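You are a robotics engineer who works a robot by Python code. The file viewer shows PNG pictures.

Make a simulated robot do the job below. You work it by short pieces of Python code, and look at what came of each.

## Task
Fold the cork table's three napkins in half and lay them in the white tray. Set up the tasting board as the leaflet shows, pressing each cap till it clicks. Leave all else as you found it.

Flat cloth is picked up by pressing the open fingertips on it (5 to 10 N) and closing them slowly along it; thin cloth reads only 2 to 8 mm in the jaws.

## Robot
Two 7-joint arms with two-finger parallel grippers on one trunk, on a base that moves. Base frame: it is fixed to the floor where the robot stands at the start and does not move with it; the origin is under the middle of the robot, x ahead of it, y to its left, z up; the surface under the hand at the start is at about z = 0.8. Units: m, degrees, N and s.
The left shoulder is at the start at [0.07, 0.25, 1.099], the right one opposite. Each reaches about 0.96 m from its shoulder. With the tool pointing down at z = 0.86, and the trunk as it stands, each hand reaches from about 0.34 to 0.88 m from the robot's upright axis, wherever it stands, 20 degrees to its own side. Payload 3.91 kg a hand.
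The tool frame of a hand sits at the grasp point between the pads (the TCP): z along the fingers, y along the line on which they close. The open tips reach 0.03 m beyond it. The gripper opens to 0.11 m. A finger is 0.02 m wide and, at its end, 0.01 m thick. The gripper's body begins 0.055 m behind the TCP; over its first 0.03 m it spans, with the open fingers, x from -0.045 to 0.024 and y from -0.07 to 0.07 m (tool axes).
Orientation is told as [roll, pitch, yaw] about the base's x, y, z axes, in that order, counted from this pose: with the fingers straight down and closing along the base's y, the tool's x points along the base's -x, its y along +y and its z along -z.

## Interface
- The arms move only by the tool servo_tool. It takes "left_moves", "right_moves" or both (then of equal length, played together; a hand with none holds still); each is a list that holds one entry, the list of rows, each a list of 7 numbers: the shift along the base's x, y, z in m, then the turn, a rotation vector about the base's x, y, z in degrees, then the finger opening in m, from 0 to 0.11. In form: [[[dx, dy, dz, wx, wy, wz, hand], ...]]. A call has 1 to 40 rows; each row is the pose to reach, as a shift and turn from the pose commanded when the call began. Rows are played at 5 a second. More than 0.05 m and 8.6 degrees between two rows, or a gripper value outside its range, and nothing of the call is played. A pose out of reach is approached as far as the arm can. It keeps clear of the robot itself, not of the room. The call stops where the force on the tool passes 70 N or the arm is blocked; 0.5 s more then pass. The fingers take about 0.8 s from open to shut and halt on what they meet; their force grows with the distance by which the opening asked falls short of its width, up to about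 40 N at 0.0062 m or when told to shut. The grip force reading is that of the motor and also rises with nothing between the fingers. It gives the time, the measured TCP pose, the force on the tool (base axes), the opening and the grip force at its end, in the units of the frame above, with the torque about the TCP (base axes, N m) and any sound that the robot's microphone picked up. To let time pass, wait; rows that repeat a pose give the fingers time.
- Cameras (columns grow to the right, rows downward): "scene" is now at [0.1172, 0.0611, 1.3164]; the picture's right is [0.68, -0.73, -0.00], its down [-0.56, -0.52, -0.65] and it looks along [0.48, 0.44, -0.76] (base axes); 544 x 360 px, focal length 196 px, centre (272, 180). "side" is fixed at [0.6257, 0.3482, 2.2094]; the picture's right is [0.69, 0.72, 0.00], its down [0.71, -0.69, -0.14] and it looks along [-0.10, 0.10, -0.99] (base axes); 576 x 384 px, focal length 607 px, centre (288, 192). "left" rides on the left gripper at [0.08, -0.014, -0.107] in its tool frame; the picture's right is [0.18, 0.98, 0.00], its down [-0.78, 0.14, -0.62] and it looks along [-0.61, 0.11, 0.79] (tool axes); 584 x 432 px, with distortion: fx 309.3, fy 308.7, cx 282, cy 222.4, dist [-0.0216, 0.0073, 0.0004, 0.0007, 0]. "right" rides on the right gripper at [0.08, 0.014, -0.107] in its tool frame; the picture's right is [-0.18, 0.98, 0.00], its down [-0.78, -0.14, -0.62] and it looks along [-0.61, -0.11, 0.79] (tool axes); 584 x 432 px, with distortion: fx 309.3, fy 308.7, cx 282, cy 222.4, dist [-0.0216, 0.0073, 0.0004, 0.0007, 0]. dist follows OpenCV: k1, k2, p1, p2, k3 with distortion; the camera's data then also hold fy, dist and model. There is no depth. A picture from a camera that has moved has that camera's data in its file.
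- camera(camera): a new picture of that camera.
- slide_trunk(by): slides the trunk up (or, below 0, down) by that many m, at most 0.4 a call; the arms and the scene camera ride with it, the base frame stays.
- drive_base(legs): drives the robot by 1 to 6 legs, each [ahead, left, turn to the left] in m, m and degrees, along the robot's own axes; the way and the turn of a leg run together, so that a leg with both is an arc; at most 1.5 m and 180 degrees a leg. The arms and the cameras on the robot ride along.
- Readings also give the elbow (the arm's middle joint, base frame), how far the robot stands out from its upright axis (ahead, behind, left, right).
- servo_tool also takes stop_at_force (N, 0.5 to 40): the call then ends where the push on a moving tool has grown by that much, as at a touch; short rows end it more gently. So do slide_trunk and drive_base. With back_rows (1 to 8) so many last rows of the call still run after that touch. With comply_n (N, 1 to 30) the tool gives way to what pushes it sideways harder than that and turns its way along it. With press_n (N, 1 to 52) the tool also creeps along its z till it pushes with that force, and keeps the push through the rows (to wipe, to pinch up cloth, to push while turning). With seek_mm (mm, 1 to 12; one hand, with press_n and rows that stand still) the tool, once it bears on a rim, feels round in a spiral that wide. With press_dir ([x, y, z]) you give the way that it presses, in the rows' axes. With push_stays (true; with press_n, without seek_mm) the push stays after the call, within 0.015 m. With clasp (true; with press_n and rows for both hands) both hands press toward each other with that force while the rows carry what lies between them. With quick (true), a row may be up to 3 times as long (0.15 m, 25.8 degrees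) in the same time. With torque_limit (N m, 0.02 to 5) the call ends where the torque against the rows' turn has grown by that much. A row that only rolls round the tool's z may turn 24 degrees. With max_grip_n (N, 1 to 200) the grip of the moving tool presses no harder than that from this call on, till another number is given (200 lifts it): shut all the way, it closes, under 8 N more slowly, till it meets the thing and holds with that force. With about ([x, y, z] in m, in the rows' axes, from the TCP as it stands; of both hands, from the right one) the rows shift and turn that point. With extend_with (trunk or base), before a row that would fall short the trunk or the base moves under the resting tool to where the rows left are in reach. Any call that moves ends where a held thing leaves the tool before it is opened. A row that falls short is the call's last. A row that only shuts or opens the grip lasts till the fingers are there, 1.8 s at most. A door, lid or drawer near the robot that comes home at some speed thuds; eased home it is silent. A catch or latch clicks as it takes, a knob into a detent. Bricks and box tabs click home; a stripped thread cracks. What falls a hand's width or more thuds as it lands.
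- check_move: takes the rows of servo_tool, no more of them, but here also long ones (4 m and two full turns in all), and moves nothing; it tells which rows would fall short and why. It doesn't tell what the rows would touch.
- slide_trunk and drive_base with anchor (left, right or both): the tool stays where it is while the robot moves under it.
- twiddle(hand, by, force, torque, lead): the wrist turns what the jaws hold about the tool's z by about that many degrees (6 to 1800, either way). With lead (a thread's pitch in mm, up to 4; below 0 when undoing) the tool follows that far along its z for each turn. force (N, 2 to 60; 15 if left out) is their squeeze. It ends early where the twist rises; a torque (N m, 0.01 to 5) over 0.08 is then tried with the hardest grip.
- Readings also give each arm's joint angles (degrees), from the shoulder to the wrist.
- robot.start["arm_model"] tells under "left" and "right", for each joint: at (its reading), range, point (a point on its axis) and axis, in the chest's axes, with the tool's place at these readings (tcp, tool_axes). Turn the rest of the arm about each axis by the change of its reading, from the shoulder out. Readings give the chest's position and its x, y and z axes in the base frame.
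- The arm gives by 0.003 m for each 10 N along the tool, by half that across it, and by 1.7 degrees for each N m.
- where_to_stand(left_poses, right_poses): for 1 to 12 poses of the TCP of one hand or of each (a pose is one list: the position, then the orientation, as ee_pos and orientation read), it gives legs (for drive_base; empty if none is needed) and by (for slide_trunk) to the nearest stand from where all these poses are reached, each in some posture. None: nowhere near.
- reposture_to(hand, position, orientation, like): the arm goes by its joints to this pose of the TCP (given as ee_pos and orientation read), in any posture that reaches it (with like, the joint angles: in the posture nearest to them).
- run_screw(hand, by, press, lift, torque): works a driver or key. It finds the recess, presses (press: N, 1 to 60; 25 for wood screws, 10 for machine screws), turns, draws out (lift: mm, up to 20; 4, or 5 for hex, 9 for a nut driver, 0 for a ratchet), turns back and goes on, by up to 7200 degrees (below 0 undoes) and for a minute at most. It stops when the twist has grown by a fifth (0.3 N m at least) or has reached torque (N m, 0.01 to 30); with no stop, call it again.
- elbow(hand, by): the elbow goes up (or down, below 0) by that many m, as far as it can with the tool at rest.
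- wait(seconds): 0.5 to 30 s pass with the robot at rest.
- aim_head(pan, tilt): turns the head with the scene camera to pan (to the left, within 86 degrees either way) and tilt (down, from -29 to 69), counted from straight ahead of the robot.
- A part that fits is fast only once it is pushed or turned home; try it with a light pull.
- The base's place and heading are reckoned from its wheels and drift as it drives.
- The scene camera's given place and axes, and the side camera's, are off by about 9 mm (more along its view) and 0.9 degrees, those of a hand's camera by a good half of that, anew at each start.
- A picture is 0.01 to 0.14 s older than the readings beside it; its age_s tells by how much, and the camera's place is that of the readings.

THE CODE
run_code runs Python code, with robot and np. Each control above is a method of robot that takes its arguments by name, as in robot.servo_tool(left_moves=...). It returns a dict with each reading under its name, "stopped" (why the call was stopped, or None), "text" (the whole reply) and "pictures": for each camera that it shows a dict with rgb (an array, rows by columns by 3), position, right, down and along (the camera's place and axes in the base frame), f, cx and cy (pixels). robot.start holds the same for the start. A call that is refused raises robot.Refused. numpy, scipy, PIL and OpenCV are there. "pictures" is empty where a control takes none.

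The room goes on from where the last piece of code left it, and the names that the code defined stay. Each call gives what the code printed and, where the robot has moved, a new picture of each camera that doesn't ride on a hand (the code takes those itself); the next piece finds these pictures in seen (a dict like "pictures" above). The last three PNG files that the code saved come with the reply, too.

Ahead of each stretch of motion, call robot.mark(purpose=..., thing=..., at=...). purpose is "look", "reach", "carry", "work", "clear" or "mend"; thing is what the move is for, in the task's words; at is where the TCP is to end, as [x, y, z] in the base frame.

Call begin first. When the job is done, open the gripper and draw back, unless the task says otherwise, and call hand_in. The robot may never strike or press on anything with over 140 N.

Request:
begin()

```text
The code runs in /workdir/runs/start0.
t: 0.0
left_ee_pos: [0.3574, 0.4536, 1.063]
left_orientation: [-0.3, 0.2, -0.1]
left_wrist_force: [0.0, 0.0, 0.0]
left_moment: [0.0, 0.0, 0.0]
left_grip_width: 0.11
left_grip_force: 0.0
left_joint angles: [2.2, 87.4, 28.0, 126.6, 107.2, -115.4, 39.9]
left_elbow: [0.088, 0.6501, 1.0911]
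right_ee_pos: [0.4976, 0.0778, 1.0776]
right_orientation: [-0.2, -0.2, -0.3]
right_wrist_force: [0.0, 0.0, 0.0]
right_moment: [0.0, 0.0, 0.0]
right_grip_width: 0.11
right_grip_force: 0.1
right_joint angles: [106.3, 8.3, -83.4, 92.8, -73.6, 98.0, -93.2]
right_elbow: [0.452, -0.288, 1.213]
trunk travel left (down, up): [-0.534, 0.406]
robot x, y, heading: [0.0004, 0.0009, 0.0]
stands out: [0.54, 0.29, 0.73, 0.35]
chest position: [0.0033, 0.0021, 1.0984]
chest axes: [[1.0, 0.0, -0.0031], [0.0, 1.0, -0.0019], [0.0031, 0.0019, 1.0]]
head pan, tilt: [42.9, 49.2]
at 0 s; pictures: scene, side
```

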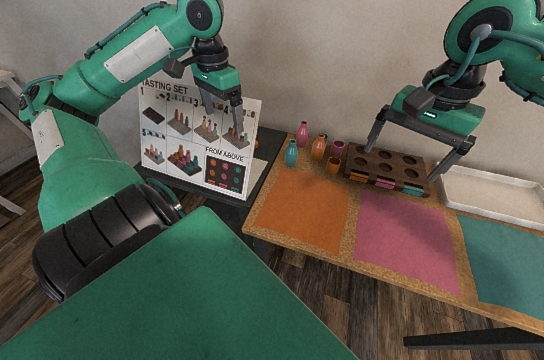

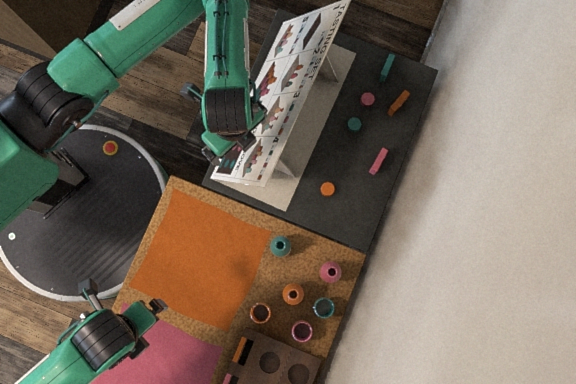

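```python
from PIL import Image
import json
print(robot.start.keys())
print(robot.start['arm_model'])
P={}
for c in ['scene','side','left','right']:
    r=robot.camera(camera=c)
    p=r['pictures'][c]; P[c]=p
    print(c,{k:v for k,v in p.items() if k!='rgb'})
def save(p,name,s=2,crop=None):
    a=p['rgb'] if isinstance(p,dict) else p
    im=Image.fromarray(np.asarray(a).astype(np.uint8))
    if crop: im=im.crop(crop)
    im=im.resize((int(im.width*s),int(im.height*s)),Image.LANCZOS); im.save(name)
save(P['scene'],'a.png',6,(120,60,290,220))
save(P['left'],'b.png'); save(P['right'],'c.png')
```

```text
dict_keys(['stopped', 'text', 't', 'left_ee_pos', 'left_orientation', 'left_wrist_force', 'left_moment', 'left_grip_width', 'left_grip_force', 'left_joint angles', 'left_elbow', 'right_ee_pos', 'right_orientation', 'right_wrist_force', 'right_moment', 'right_grip_width', 'right_grip_force', 'right_joint angles', 'right_elbow', 'trunk travel left (down, up)', 'robot x, y, heading', 'stands out', 'chest position', 'chest axes', 'head pan, tilt', 'pictures', 'arm_model'])
{'left': {'at': [2.22, 87.41, 28.05, 126.63, 107.17, -115.42, 39.91], 'range': [[-66.0, 170.0], [-23.0, 147.0], [-147.0, 147.0], [2.0, 144.0], [-164.0, 164.0], [-115.0, 115.0], [-172.0, 172.0]], 'point': [[0.0666, 0.1723, 0.0009], [0.0666, 0.2479, 0.001], [0.0669, 0.3678, -0.0042], [0.0846, 0.6479, -0.0062], [0.1767, 0.5955, 0.0503], [0.3505, 0.4496, 0.159], [0.3507, 0.4496, 0.104]], 'axis': [[0.0, -1.0, -0.0019], [0.9991, -0.0001, 0.0417], [-0.0019, -0.9991, 0.0432], [0.5066, -0.0382, -0.8613], [-0.6907, 0.5799, -0.432], [-0.6426, -0.7662, -0.0011], [-0.003, 0.001, 1.0]], 'slides': [False, False, False, False, False, False, False], 'tcp': [0.3511, 0.4494, -0.031], 'tool_axes': [[-1.0, 0.0014, -0.003], [0.0014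, 1.0, -0.001], [0.003, -0.001, -1.0]]}, 'right': {'at': [106.34, 8.29, -83.38, 92.76, -73.64, 97.96, -93.22], 'range': [[-66.0, 170.0], [-23.0, 147.0], [-147.0, 147.0], [2.0, 144.0], [-164.0, 164.0], [-115.0, 115.0], [-172.0, 172.0]], 'point': [[0.0666, -0.1765, 0.0002], [0.0666, -0.2521, 0.0001], [0.1805, -0.2695, 0.0338], [0.4482, -0.2904, 0.1156], [0.4742, -0.1753, 0.1378], [0.489, 0.0734, 0.1729], [0.4895, 0.0735, 0.1179]], 'axis': [[0.0, -1.0, -0.0019], [0.2844, 0.0019, -0.9587], [0.9487, -0.1447, 0.2811], [-0.2984, -0.1159, 0.9474], [0.0587, 0.9885, 0.1395], [-0.9981, 0.0606, -0.0097], [0.0097, 0.0004, -1.0]], 'slides': [False, False, False, False, False, False, False], 'tcp': [0.4908, 0.0735, -0.0171], 'tool_axes': [[-0.9999, 0.0044, -0.0097], [0.0044, 1.0, 0.0004], [0.0097, 0.0004, -1.0]]}}
scene {'position': array([0.1172, 0.0611, 1.3164]), 'right': array([ 6.801e-01, -7.331e-01, -7.000e-04]), 'down': array([-0.5567, -0.5158, -0.6512]), 'along': array([ 0.477 ,  0.4432, -0.7589]), 'f': 196.5, 'cx': 272.0, 'cy': 180.0, 'age_s': 0.039}
side {'position': array([0.6257, 0.3482, 2.2094]), 'right': array([0.6925, 0.7214, 0.    ]), 'down': array([ 0.7141, -0.6854, -0.1426]), 'along': array([-0.1029,  0.0987, -0.9898]), 'f': 606.6, 'cx': 288.0, 'cy': 192.0, 'age_s': 0.038}
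left {'position': array([0.2781, 0.4399, 1.1705]), 'right': array([-0.1776,  0.9841, -0.0023]), 'down': array([0.7783, 0.1418, 0.6117]), 'along': array([ 0.6023,  0.1069, -0.7911]), 'f': 309.3, 'cx': 282.0, 'cy': 222.4, 'fy': 308.7, 'dist': array([-0.0216,  0.0073,  0.0004,  0.0007,  0.    ]), 'model': 'radial', 'age_s': 0.039}
right {'position': array([0.4175, 0.0934, 1.1846]), 'right': array([ 0.1818,  0.9833, -0.0011]), 'down': array([ 0.7736, -0.1422,  0.6176]), 'along': array([ 0.6071, -0.1132, -0.7865]), 'f': 309.3, 'cx': 282.0, 'cy': 222.4, 'fy': 308.7, 'dist': array([-0.0216,  0.0073,  0.0004,  0.0007,  0.    ]), 'model': 'radial', 'age_s': 0.037}
at 0 s; pictures: a.png, b.png, c.png
```

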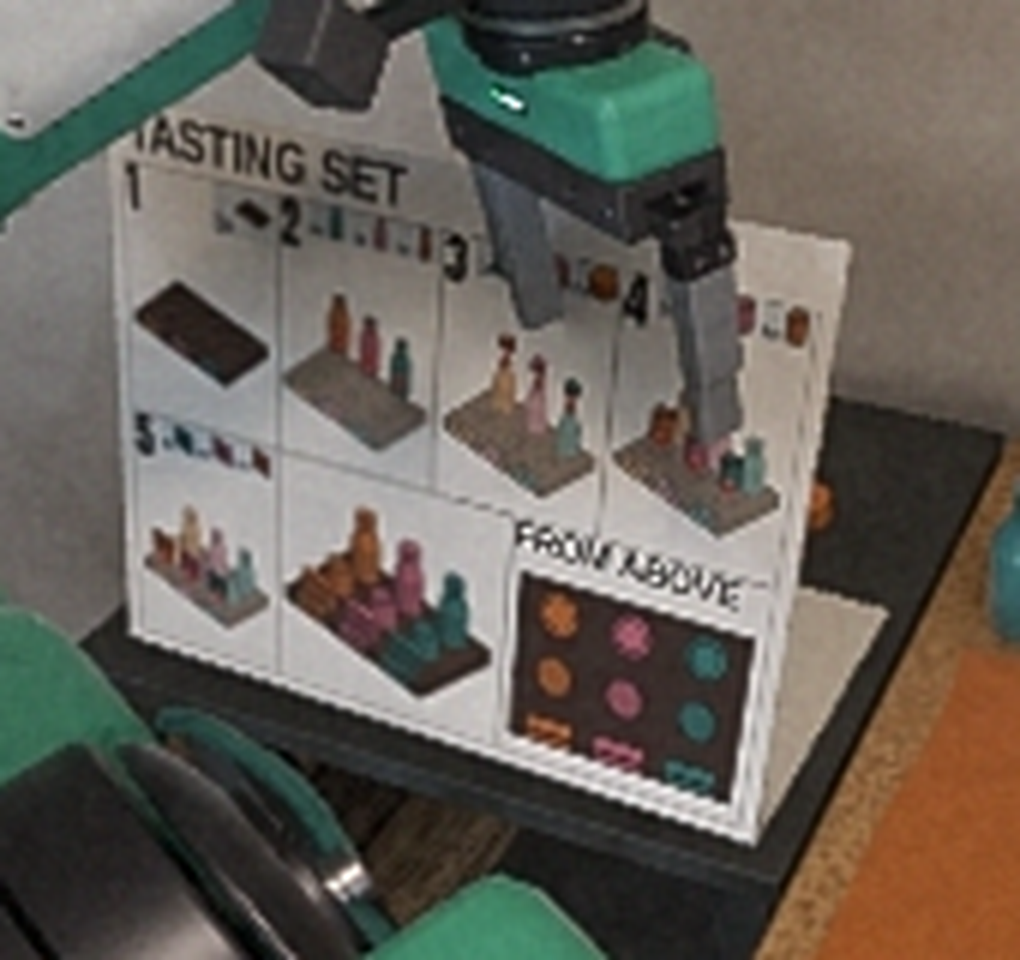

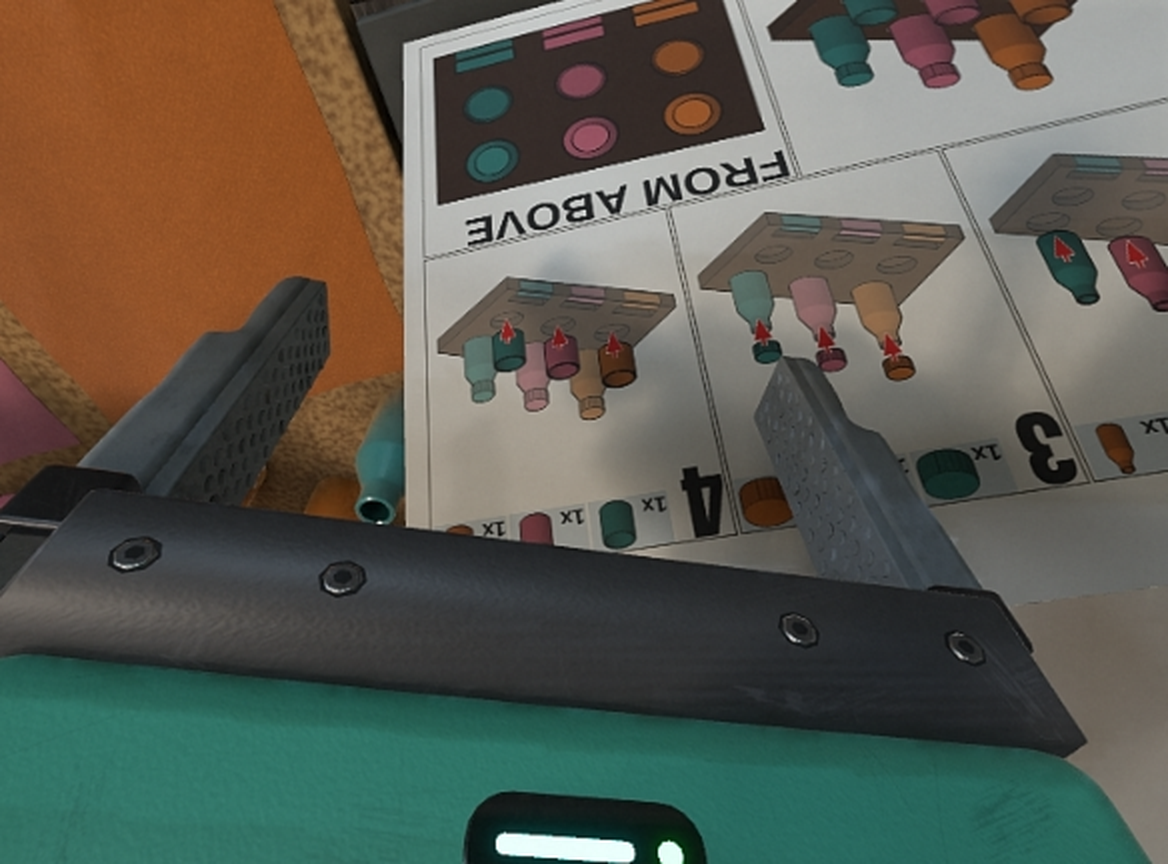

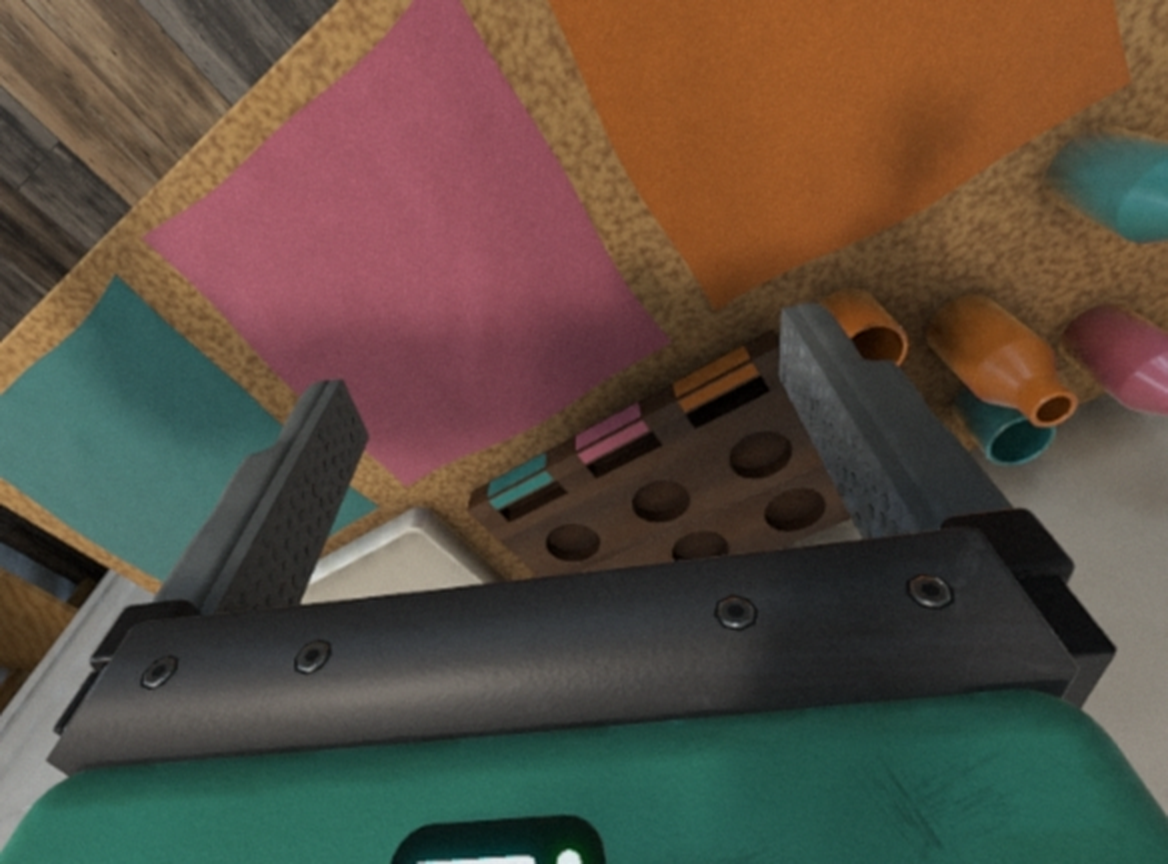

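```python
save(P['side'],'a.png',2.5)
save(P['scene'],'b.png',2.5)
im=Image.fromarray(P['left']['rgb']).rotate(180).crop((0,130,400,432)); im.resize((1400,1057),Image.LANCZOS).save('c.png')
```

```text
at 0 s; pictures: a.png, b.png, c.png
```

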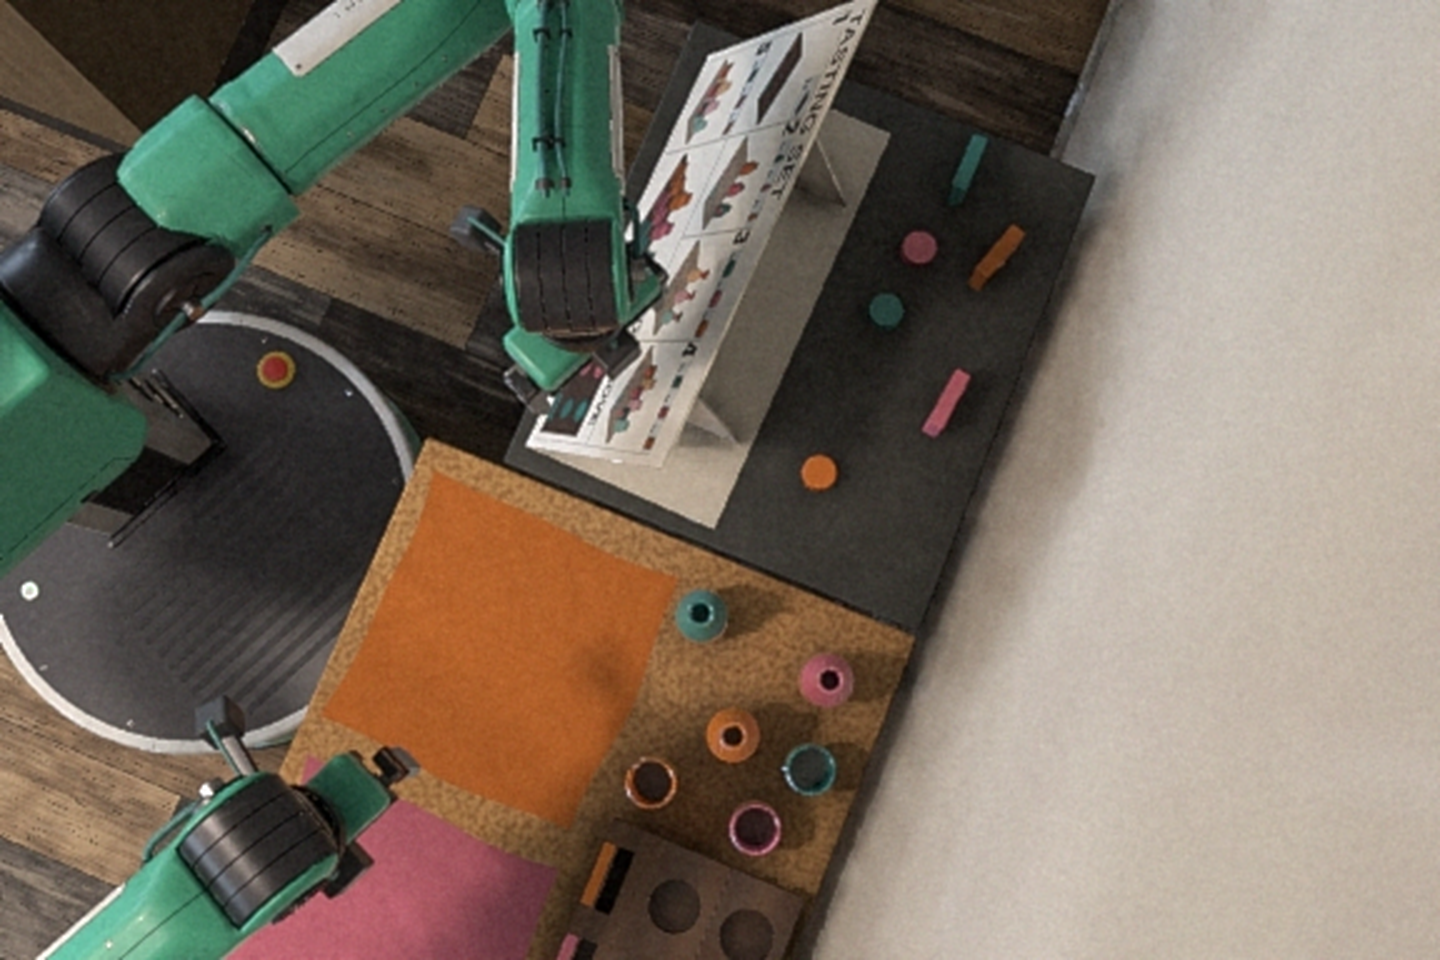

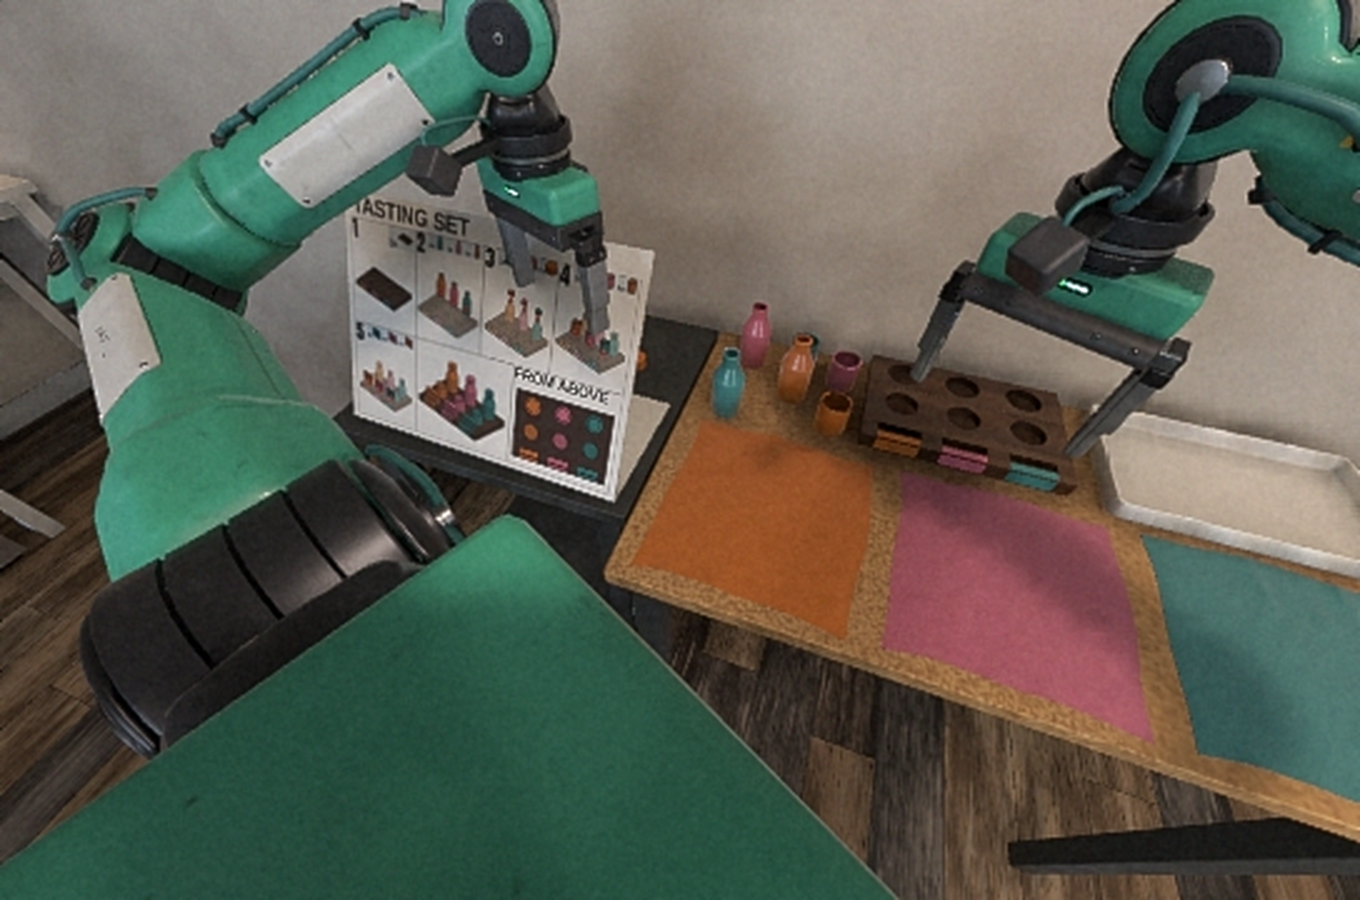

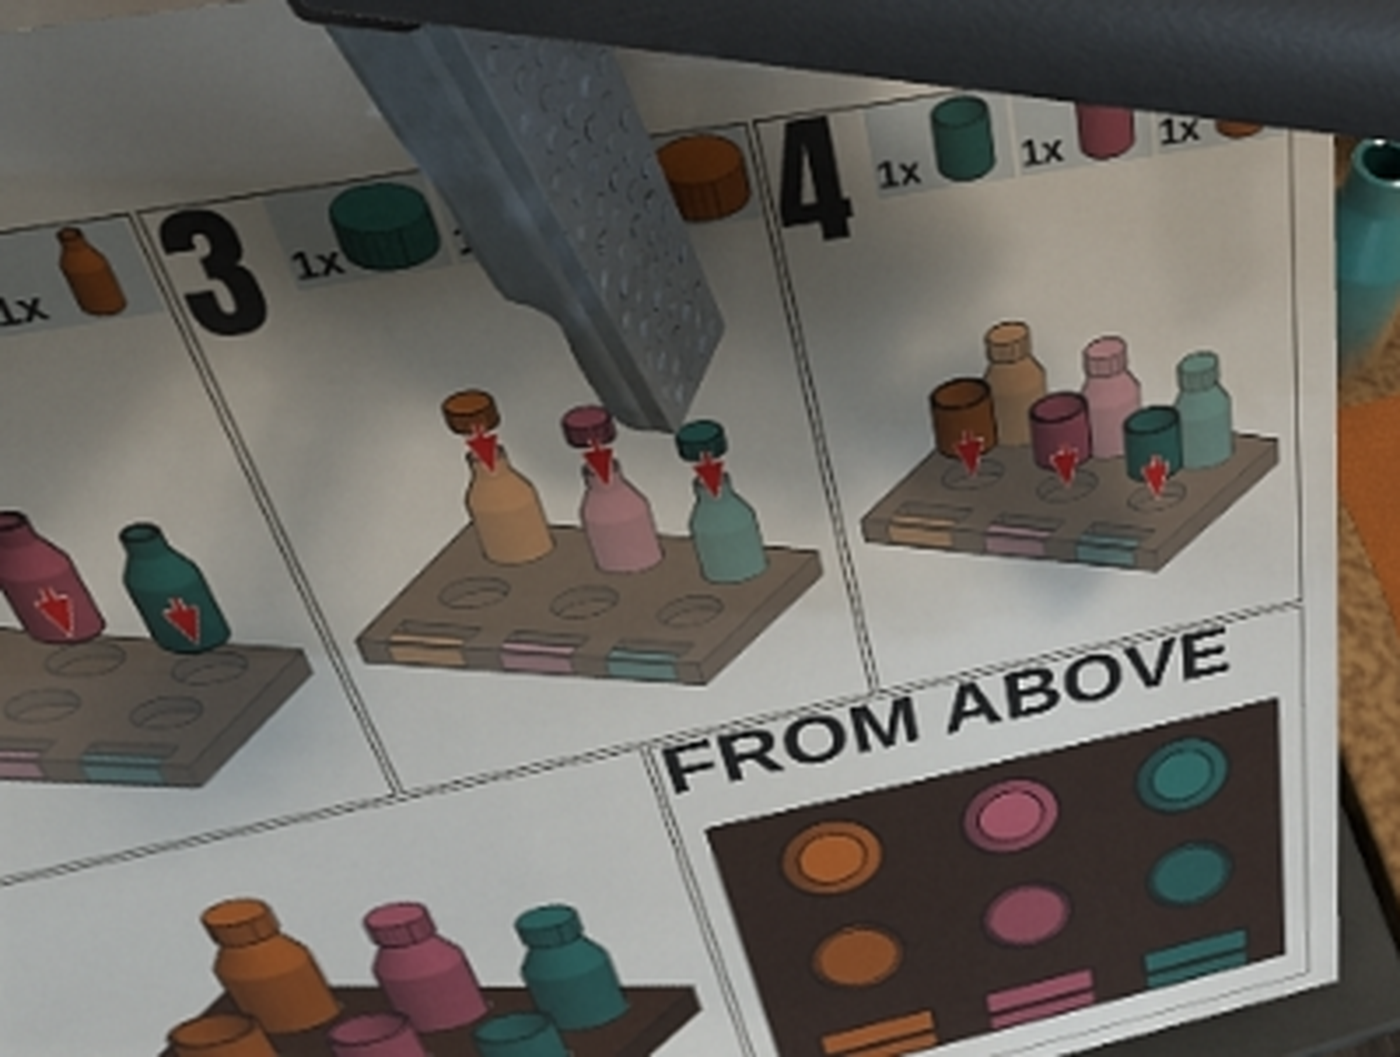

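```python
import cv2
from scipy.spatial.transform import Rotation as Rot
np.set_printoptions(precision=4,suppress=True,linewidth=150)
def KD(p):
    K=np.array([[p['f'],0,p['cx']],[0,p.get('fy',p['f']),p['cy']],[0,0,1.]])
    D=np.array(p.get('dist',np.zeros(5)),float)
    return K,D
def Rc(p):
    R=np.array([p['right'],p['down'],p['along']],float)
    U,S,V=np.linalg.svd(R); return U@V
def ray(p,uv):
    K,D=KD(p)
    n=cv2.undistortPoints(np.array(uv,float).reshape(1,1,2),K,D).ravel()
    d=Rc(p).T@np.array([n[0],n[1],1.]); return np.array(p['position'],float),d/np.linalg.norm(d)
def bp(p,uv,z):
    o,d=ray(p,uv); return o+d*(z-o[2])/d[2]
def proj(p,X):
    K,D=KD(p); X=np.array(X,float).reshape(-1,3)
    Xc=(X-np.array(p['position']))@Rc(p).T
    uv,_=cv2.projectPoints(Xc,np.zeros(3),np.zeros(3),K,D)
    return uv.reshape(-1,2)
def tri(obs):
    A=np.zeros((3,3));b=np.zeros(3);rs=[]
    for p,uv in obs:
        o,d=ray(p,uv);M=np.eye(3)-np.outer(d,d);A+=M;b+=M@o;rs.append((o,M))
    X=np.linalg.solve(A,b)
    return X,[round(float(np.linalg.norm(M@(X-o))),4) for o,M in rs]
S=lambda u,v:(u/2.5,v/2.5)
for n,a,b in [('table FL',(428,438),(606,575)),('table BL',(913,635),(718,332)),('or nap FL',(437,470),(634,565)),('or nap BL',(677,577),(702,421)),('or nap FR',(323,716),(846,638)),('or nap BR',(570,828),(872,466)),
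  ('teal top',(700,612),(731,351)),('pink top',(829,680),(761,306)),('or top',(733,736),(804,338)),('or cup',(651,782),(835,401)),('pink cup',(755,828),(846,359)),('hole11',(674,905),(902,403)),
  ('leaf BR',(527,446),(614,500)),('leaf TR',(662,466),(655,252)),('leaf base',(716,527),(669,404)),('leaf BL',(708,53),(355,414)),('dark FR',(505,459),(622,520))]:
    print(n,tri([(P['side'],S(*a)),(P['scene'],S(*b))]))
```

```text
table FL (array([0.2535, 0.3148, 0.767 ]), [0.0033, 0.0033])
table BL (array([0.7095, 0.5187, 0.7777]), [0.0015, 0.0015])
or nap FL (array([0.2841, 0.2991, 0.7704]), [0.0045, 0.0045])
or nap BL (array([0.5182, 0.3939, 0.7787]), [0.0044, 0.0044])
or nap FR (array([0.3814, 0.0645, 0.7737]), [0.0046, 0.0046])
or nap BR (array([0.6165, 0.1619, 0.7767]), [0.0044, 0.0044])
teal top (array([0.5623, 0.3837, 0.8911]), [0.004, 0.004])
pink top (array([0.6821, 0.4227, 0.888 ]), [0.0051, 0.0051])
or top (array([0.6588, 0.3294, 0.888 ]), [0.0053, 0.0053])
or cup (array([0.6378, 0.2489, 0.8309]), [0.004, 0.004])
pink cup (array([0.7314, 0.2871, 0.8303]), [0.005, 0.005])
hole11 (array([0.7315, 0.1852, 0.8031]), [0.0058, 0.0058])
leaf BR (array([0.3282, 0.3787, 0.7838]), [0.0023, 0.0023])
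leaf TR (array([0.4705, 0.4344, 1.0513]), [0.006, 0.006])
leaf base (array([0.5094, 0.4539, 0.7811]), [0.0037, 0.0037])
leaf BL (array([0.1658, 0.774 , 0.7929]), [0.0017, 0.0017])
dark FR (array([0.3197, 0.3554, 0.77  ]), [0.0019, 0.0019])
at 0 s; pictures: none, as the robot has not moved
```

```python
robot.mark(purpose='look',thing='napkins and white tray',at=[0.4976,0.0778,1.0776])
r=robot.aim_head(pan=-5,tilt=49)
print(r['text'])
def cam(c): return robot.camera(camera=c)['pictures'][c]
P['scene2']=cam('scene')
save(P['scene2'],'a.png',2.5)
```

```text
t: 1.6
left_ee_pos: [0.3572, 0.4533, 1.0629]
left_orientation: [-0.3, 0.2, -0.1]
left_wrist_force: [0.0, 0.1, -0.1]
left_moment: [-0.01, 0.0, 0.0]
left_grip_width: 0.11
left_grip_force: 0.1
left_joint angles: [2.2, 87.4, 28.0, 126.7, 107.3, -115.4, 40.0]
left_elbow: [0.0881, 0.6502, 1.0899]
right_ee_pos: [0.4973, 0.0775, 1.0777]
right_orientation: [-0.3, -0.1, -0.3]
right_wrist_force: [-0.2, -0.1, -0.1]
right_moment: [0.01, -0.02, 0.0]
right_grip_width: 0.11
right_grip_force: 0.2
right_joint angles: [106.4, 8.3, -83.4, 92.8, -73.6, 98.0, -93.2]
right_elbow: [0.452, -0.288, 1.213]
trunk travel left (down, up): [-0.534, 0.406]
robot x, y, heading: [0.0004, 0.0009, 0.0]
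stands out: [0.54, 0.29, 0.73, 0.35]
chest position: [0.0033, 0.0021, 1.0984]
chest axes: [[1.0, 0.0, -0.0031], [0.0, 1.0, -0.0019], [0.0031, 0.0019, 1.0]]
head pan, tilt: [-5.0, 49.0]
at 2 s; pictures: scene, side, a.png
```

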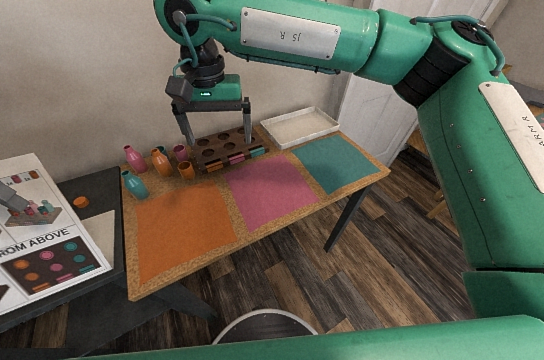

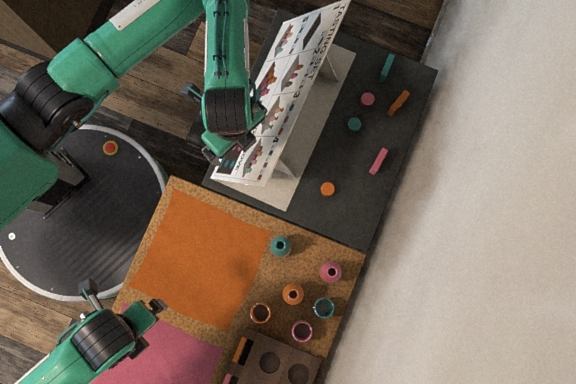

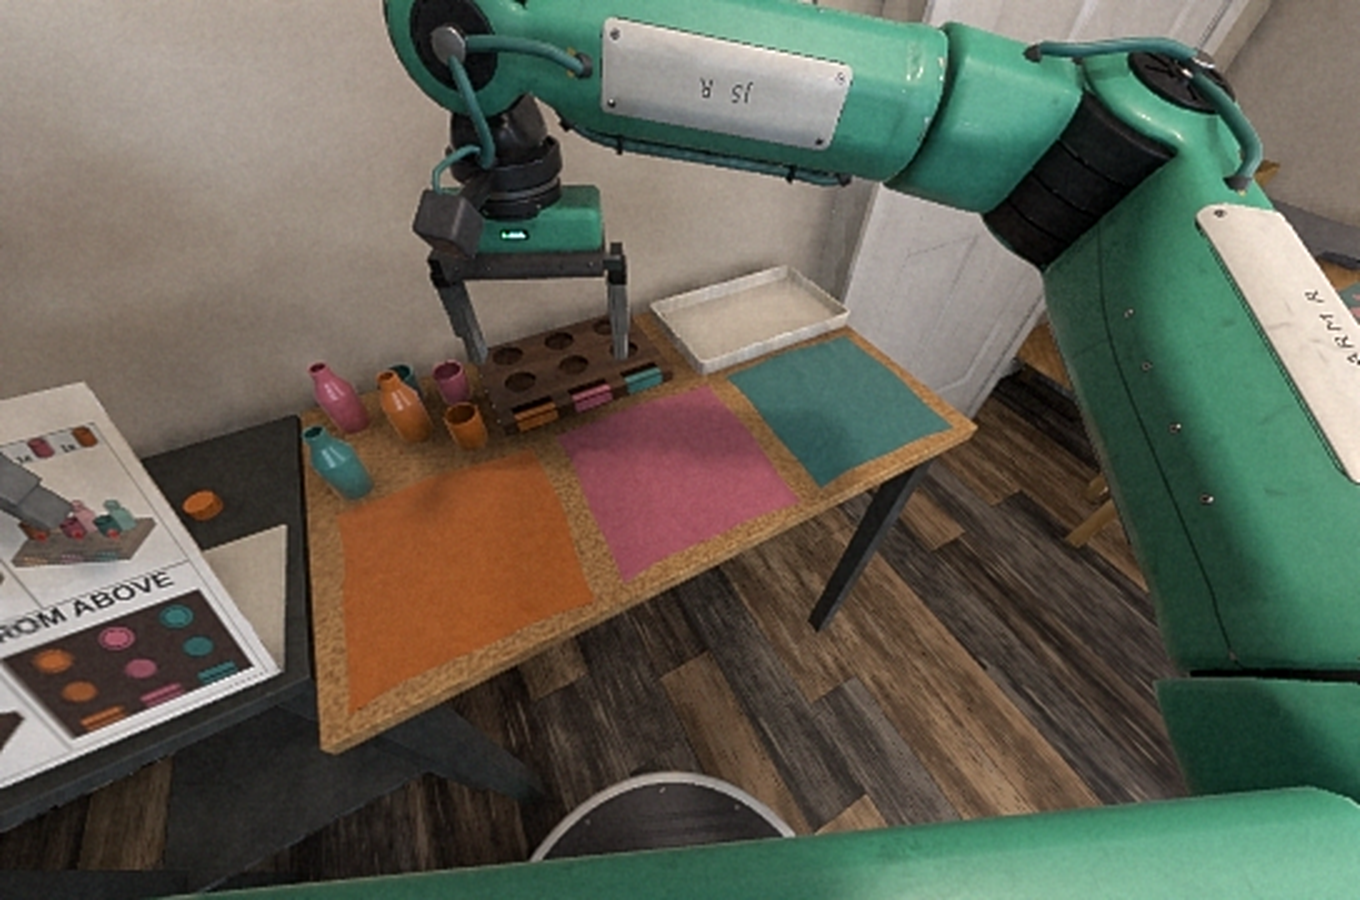

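```python
from PIL import ImageDraw
TH=np.radians(24.0)
U=np.array([np.cos(TH),np.sin(TH),0]);V=np.array([-np.sin(TH),np.cos(TH),0]);Z=np.array([0,0,1.])
def W(u,v,z): return u*U+v*V+z*Z
def T(X): X=np.array(X); return np.array([X@U,X@V,X[2]])
def ortho(p,z,ur,vr,res=0.001,grid=0.05,name=None):
    us=np.arange(ur[1],ur[0],-res);vs=np.arange(vr[1],vr[0],-res)
    uu,vv=np.meshgrid(us,vs,indexing='ij')
    X=uu[...,None]*U+vv[...,None]*V+z*Z
    Xc=(X.reshape(-1,3)-np.array(p['position']))@Rc(p).T
    K,D=KD(p)
    x=Xc[:,0]/Xc[:,2];y=Xc[:,1]/Xc[:,2];r2=x*x+y*y
    k=1+D[0]*r2+D[1]*r2*r2
    xd=x*k+2*D[2]*x*y+D[3]*(r2+2*x*x);yd=y*k+D[2]*(r2+2*y*y)+2*D[3]*x*y
    mx=(K[0,0]*xd+K[0,2]);my=(K[1,1]*yd+K[1,2]);mx[Xc[:,2]<0.01]=-10
    img=cv2.remap(np.asarray(p['rgb']),mx.reshape(uu.shape).astype(np.float32),my.reshape(uu.shape).astype(np.float32),cv2.INTER_CUBIC)
    im=Image.fromarray(img)
    if grid:
        d=ImageDraw.Draw(im,'RGBA')
        for u in np.arange(np.ceil(ur[0]/grid)*grid,ur[1],grid):
            y=(ur[1]-u)/res; d.line([(0,y),(im.width,y)],fill=(255,255,255,70)); d.text((2,y),'%.3f'%u,fill=(255,255,0))
        for v in np.arange(np.ceil(vr[0]/grid)*grid,vr[1],grid):
            x=(vr[1]-v)/res; d.line([(x,0),(x,im.height)],fill=(255,255,255,70)); d.text((x+2,2),'%.3f'%v,fill=(255,255,0))
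    if name: im.save(name)
    return im
ortho(P['scene2'],0.775,(0.3,0.95),(-0.85,0.35),name='a.png')
ortho(P['side'],0.775,(0.25,0.95),(-0.3,0.8),0.0008,name='b.png')
ortho(P['right'],0.775,(0.3,0.95),(-0.85,0.35),name='c.png')
```

```text
at 2 s; pictures: a.png, b.png, c.png
```

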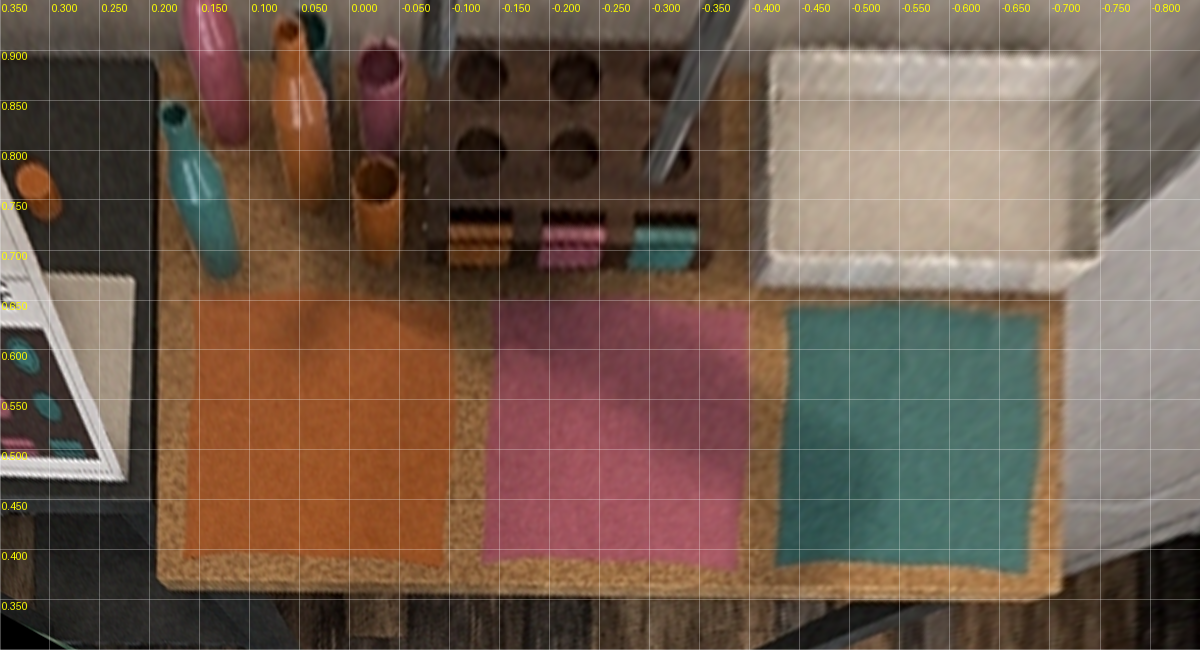

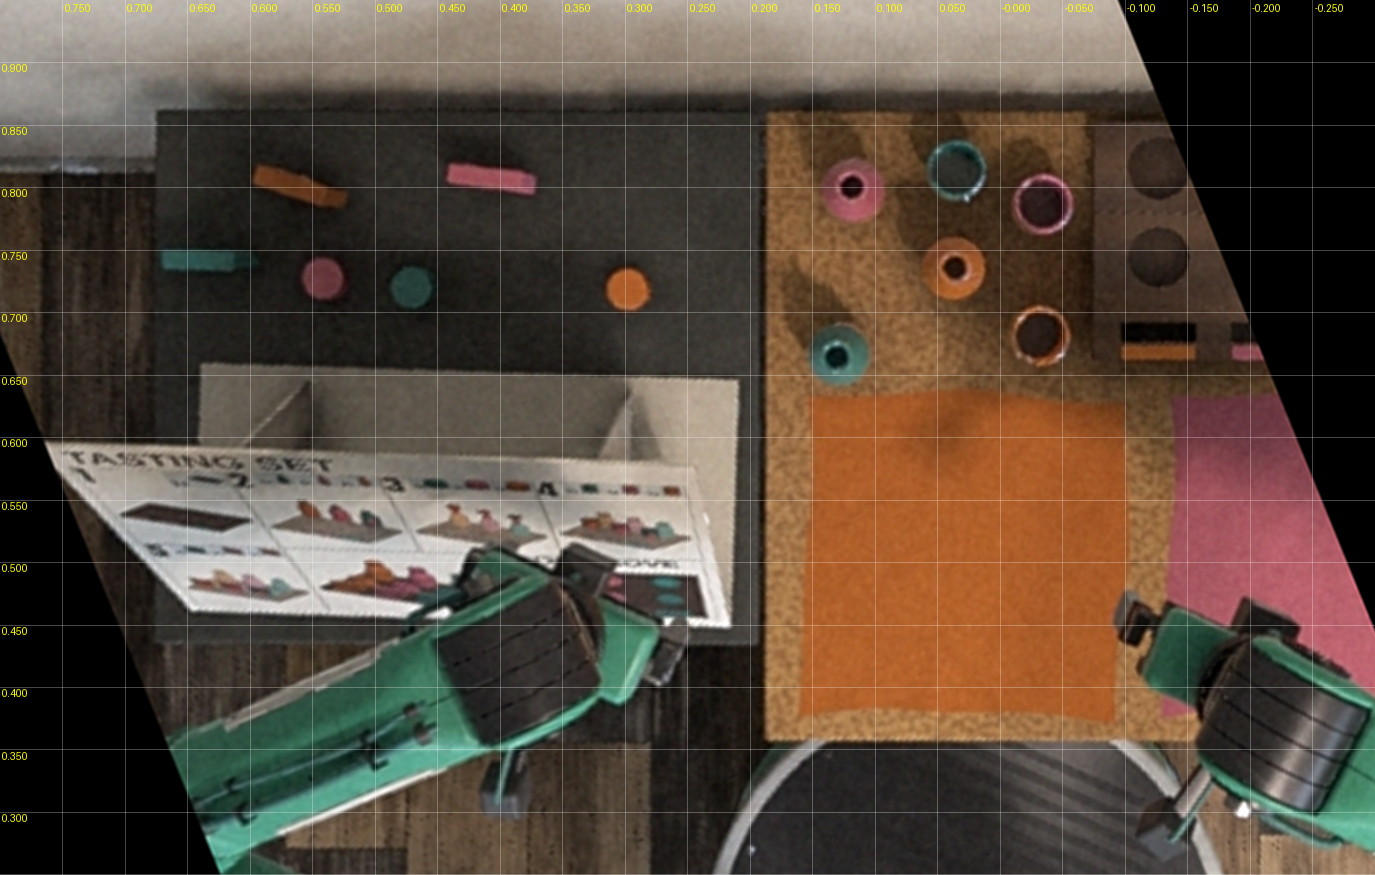

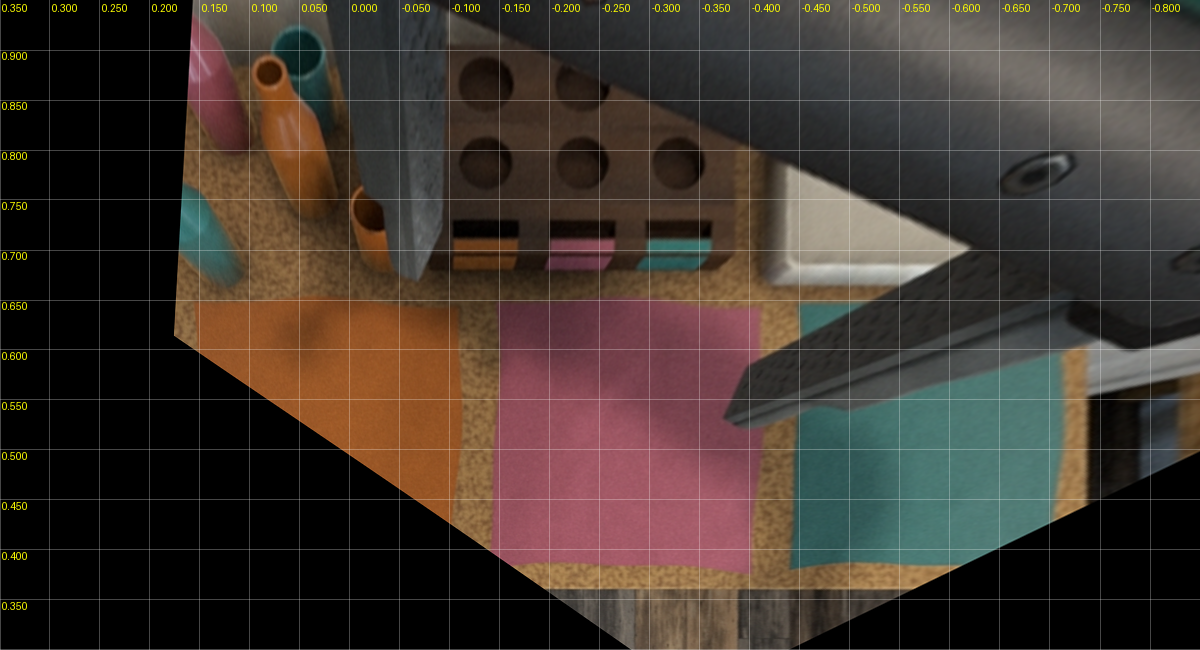

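```python
AM=robot.start['arm_model']
R0=np.diag([-1.,1.,-1.])
def Rori(o): return Rot.from_euler('xyz',o,degrees=True).as_matrix()@R0
def oriR(R): return Rot.from_matrix(R@R0.T).as_euler('xyz',degrees=True)
def rodr(a,t):
    K=np.array([[0,-a[2],a[1]],[a[2],0,-a[0]],[-a[1],a[0],0]]); return np.eye(3)+np.sin(t)*K+(1-np.cos(t))*K@K
AX={h:[np.array(a)/np.linalg.norm(a) for a in AM[h]['axis']] for h in AM}
def fk(h,q):
    m=AM[h];R=np.eye(3);t=np.zeros(3);pts=[];axs=[]
    for i in range(7):
        p=np.array(m['point'][i]);a=AX[h][i]
        pts.append(R@p+t);axs.append(R@a)
        Ri=rodr(a,np.radians(q[i]-m['at'][i]))
        t=R@(p-Ri@p)+t;R=R@Ri
    return R@np.array(m['tcp'])+t,R@np.array(m['tool_axes']).T,np.array(pts),np.array(axs)
st=r
for h in ['left','right']:
    p,R,pts,_=fk(h,st[h+'_joint angles']); print(p+st['chest position'],oriR(R))
c=robot.check_move(left_moves=[[[0,0,0.05,0,0,20,0.05],[0.1,-0.1,0.05,0,0,110,0.05]]])
print(c)
print(robot.where_to_stand(left_poses=[list(W(0.51,0.12,0.82))+[0,0,114]],right_poses=[list(W(0.51,-0.07,0.82))+[0,0,114]]))
save(P['scene2'],'a.png',6,(150,0,280,170))
save(P['side'],'b.png',6,(30,250,200,384))
```

```text
[0.354  0.4509 1.0669] [-0.1347 -0.0445 -0.1089]
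[0.4938 0.0754 1.0816] [-0.0412 -0.5758 -0.2438]
{'stopped': None, 'text': 'every row is in reach', 'every row is in reach': '', 'pictures': {}}
{'stopped': None, 'text': 'legs: []\nby: 0.0', 'legs': [], 'by': 0.0, 'pictures': {}}
at 2 s; pictures: scene, side, a.png, b.png
```

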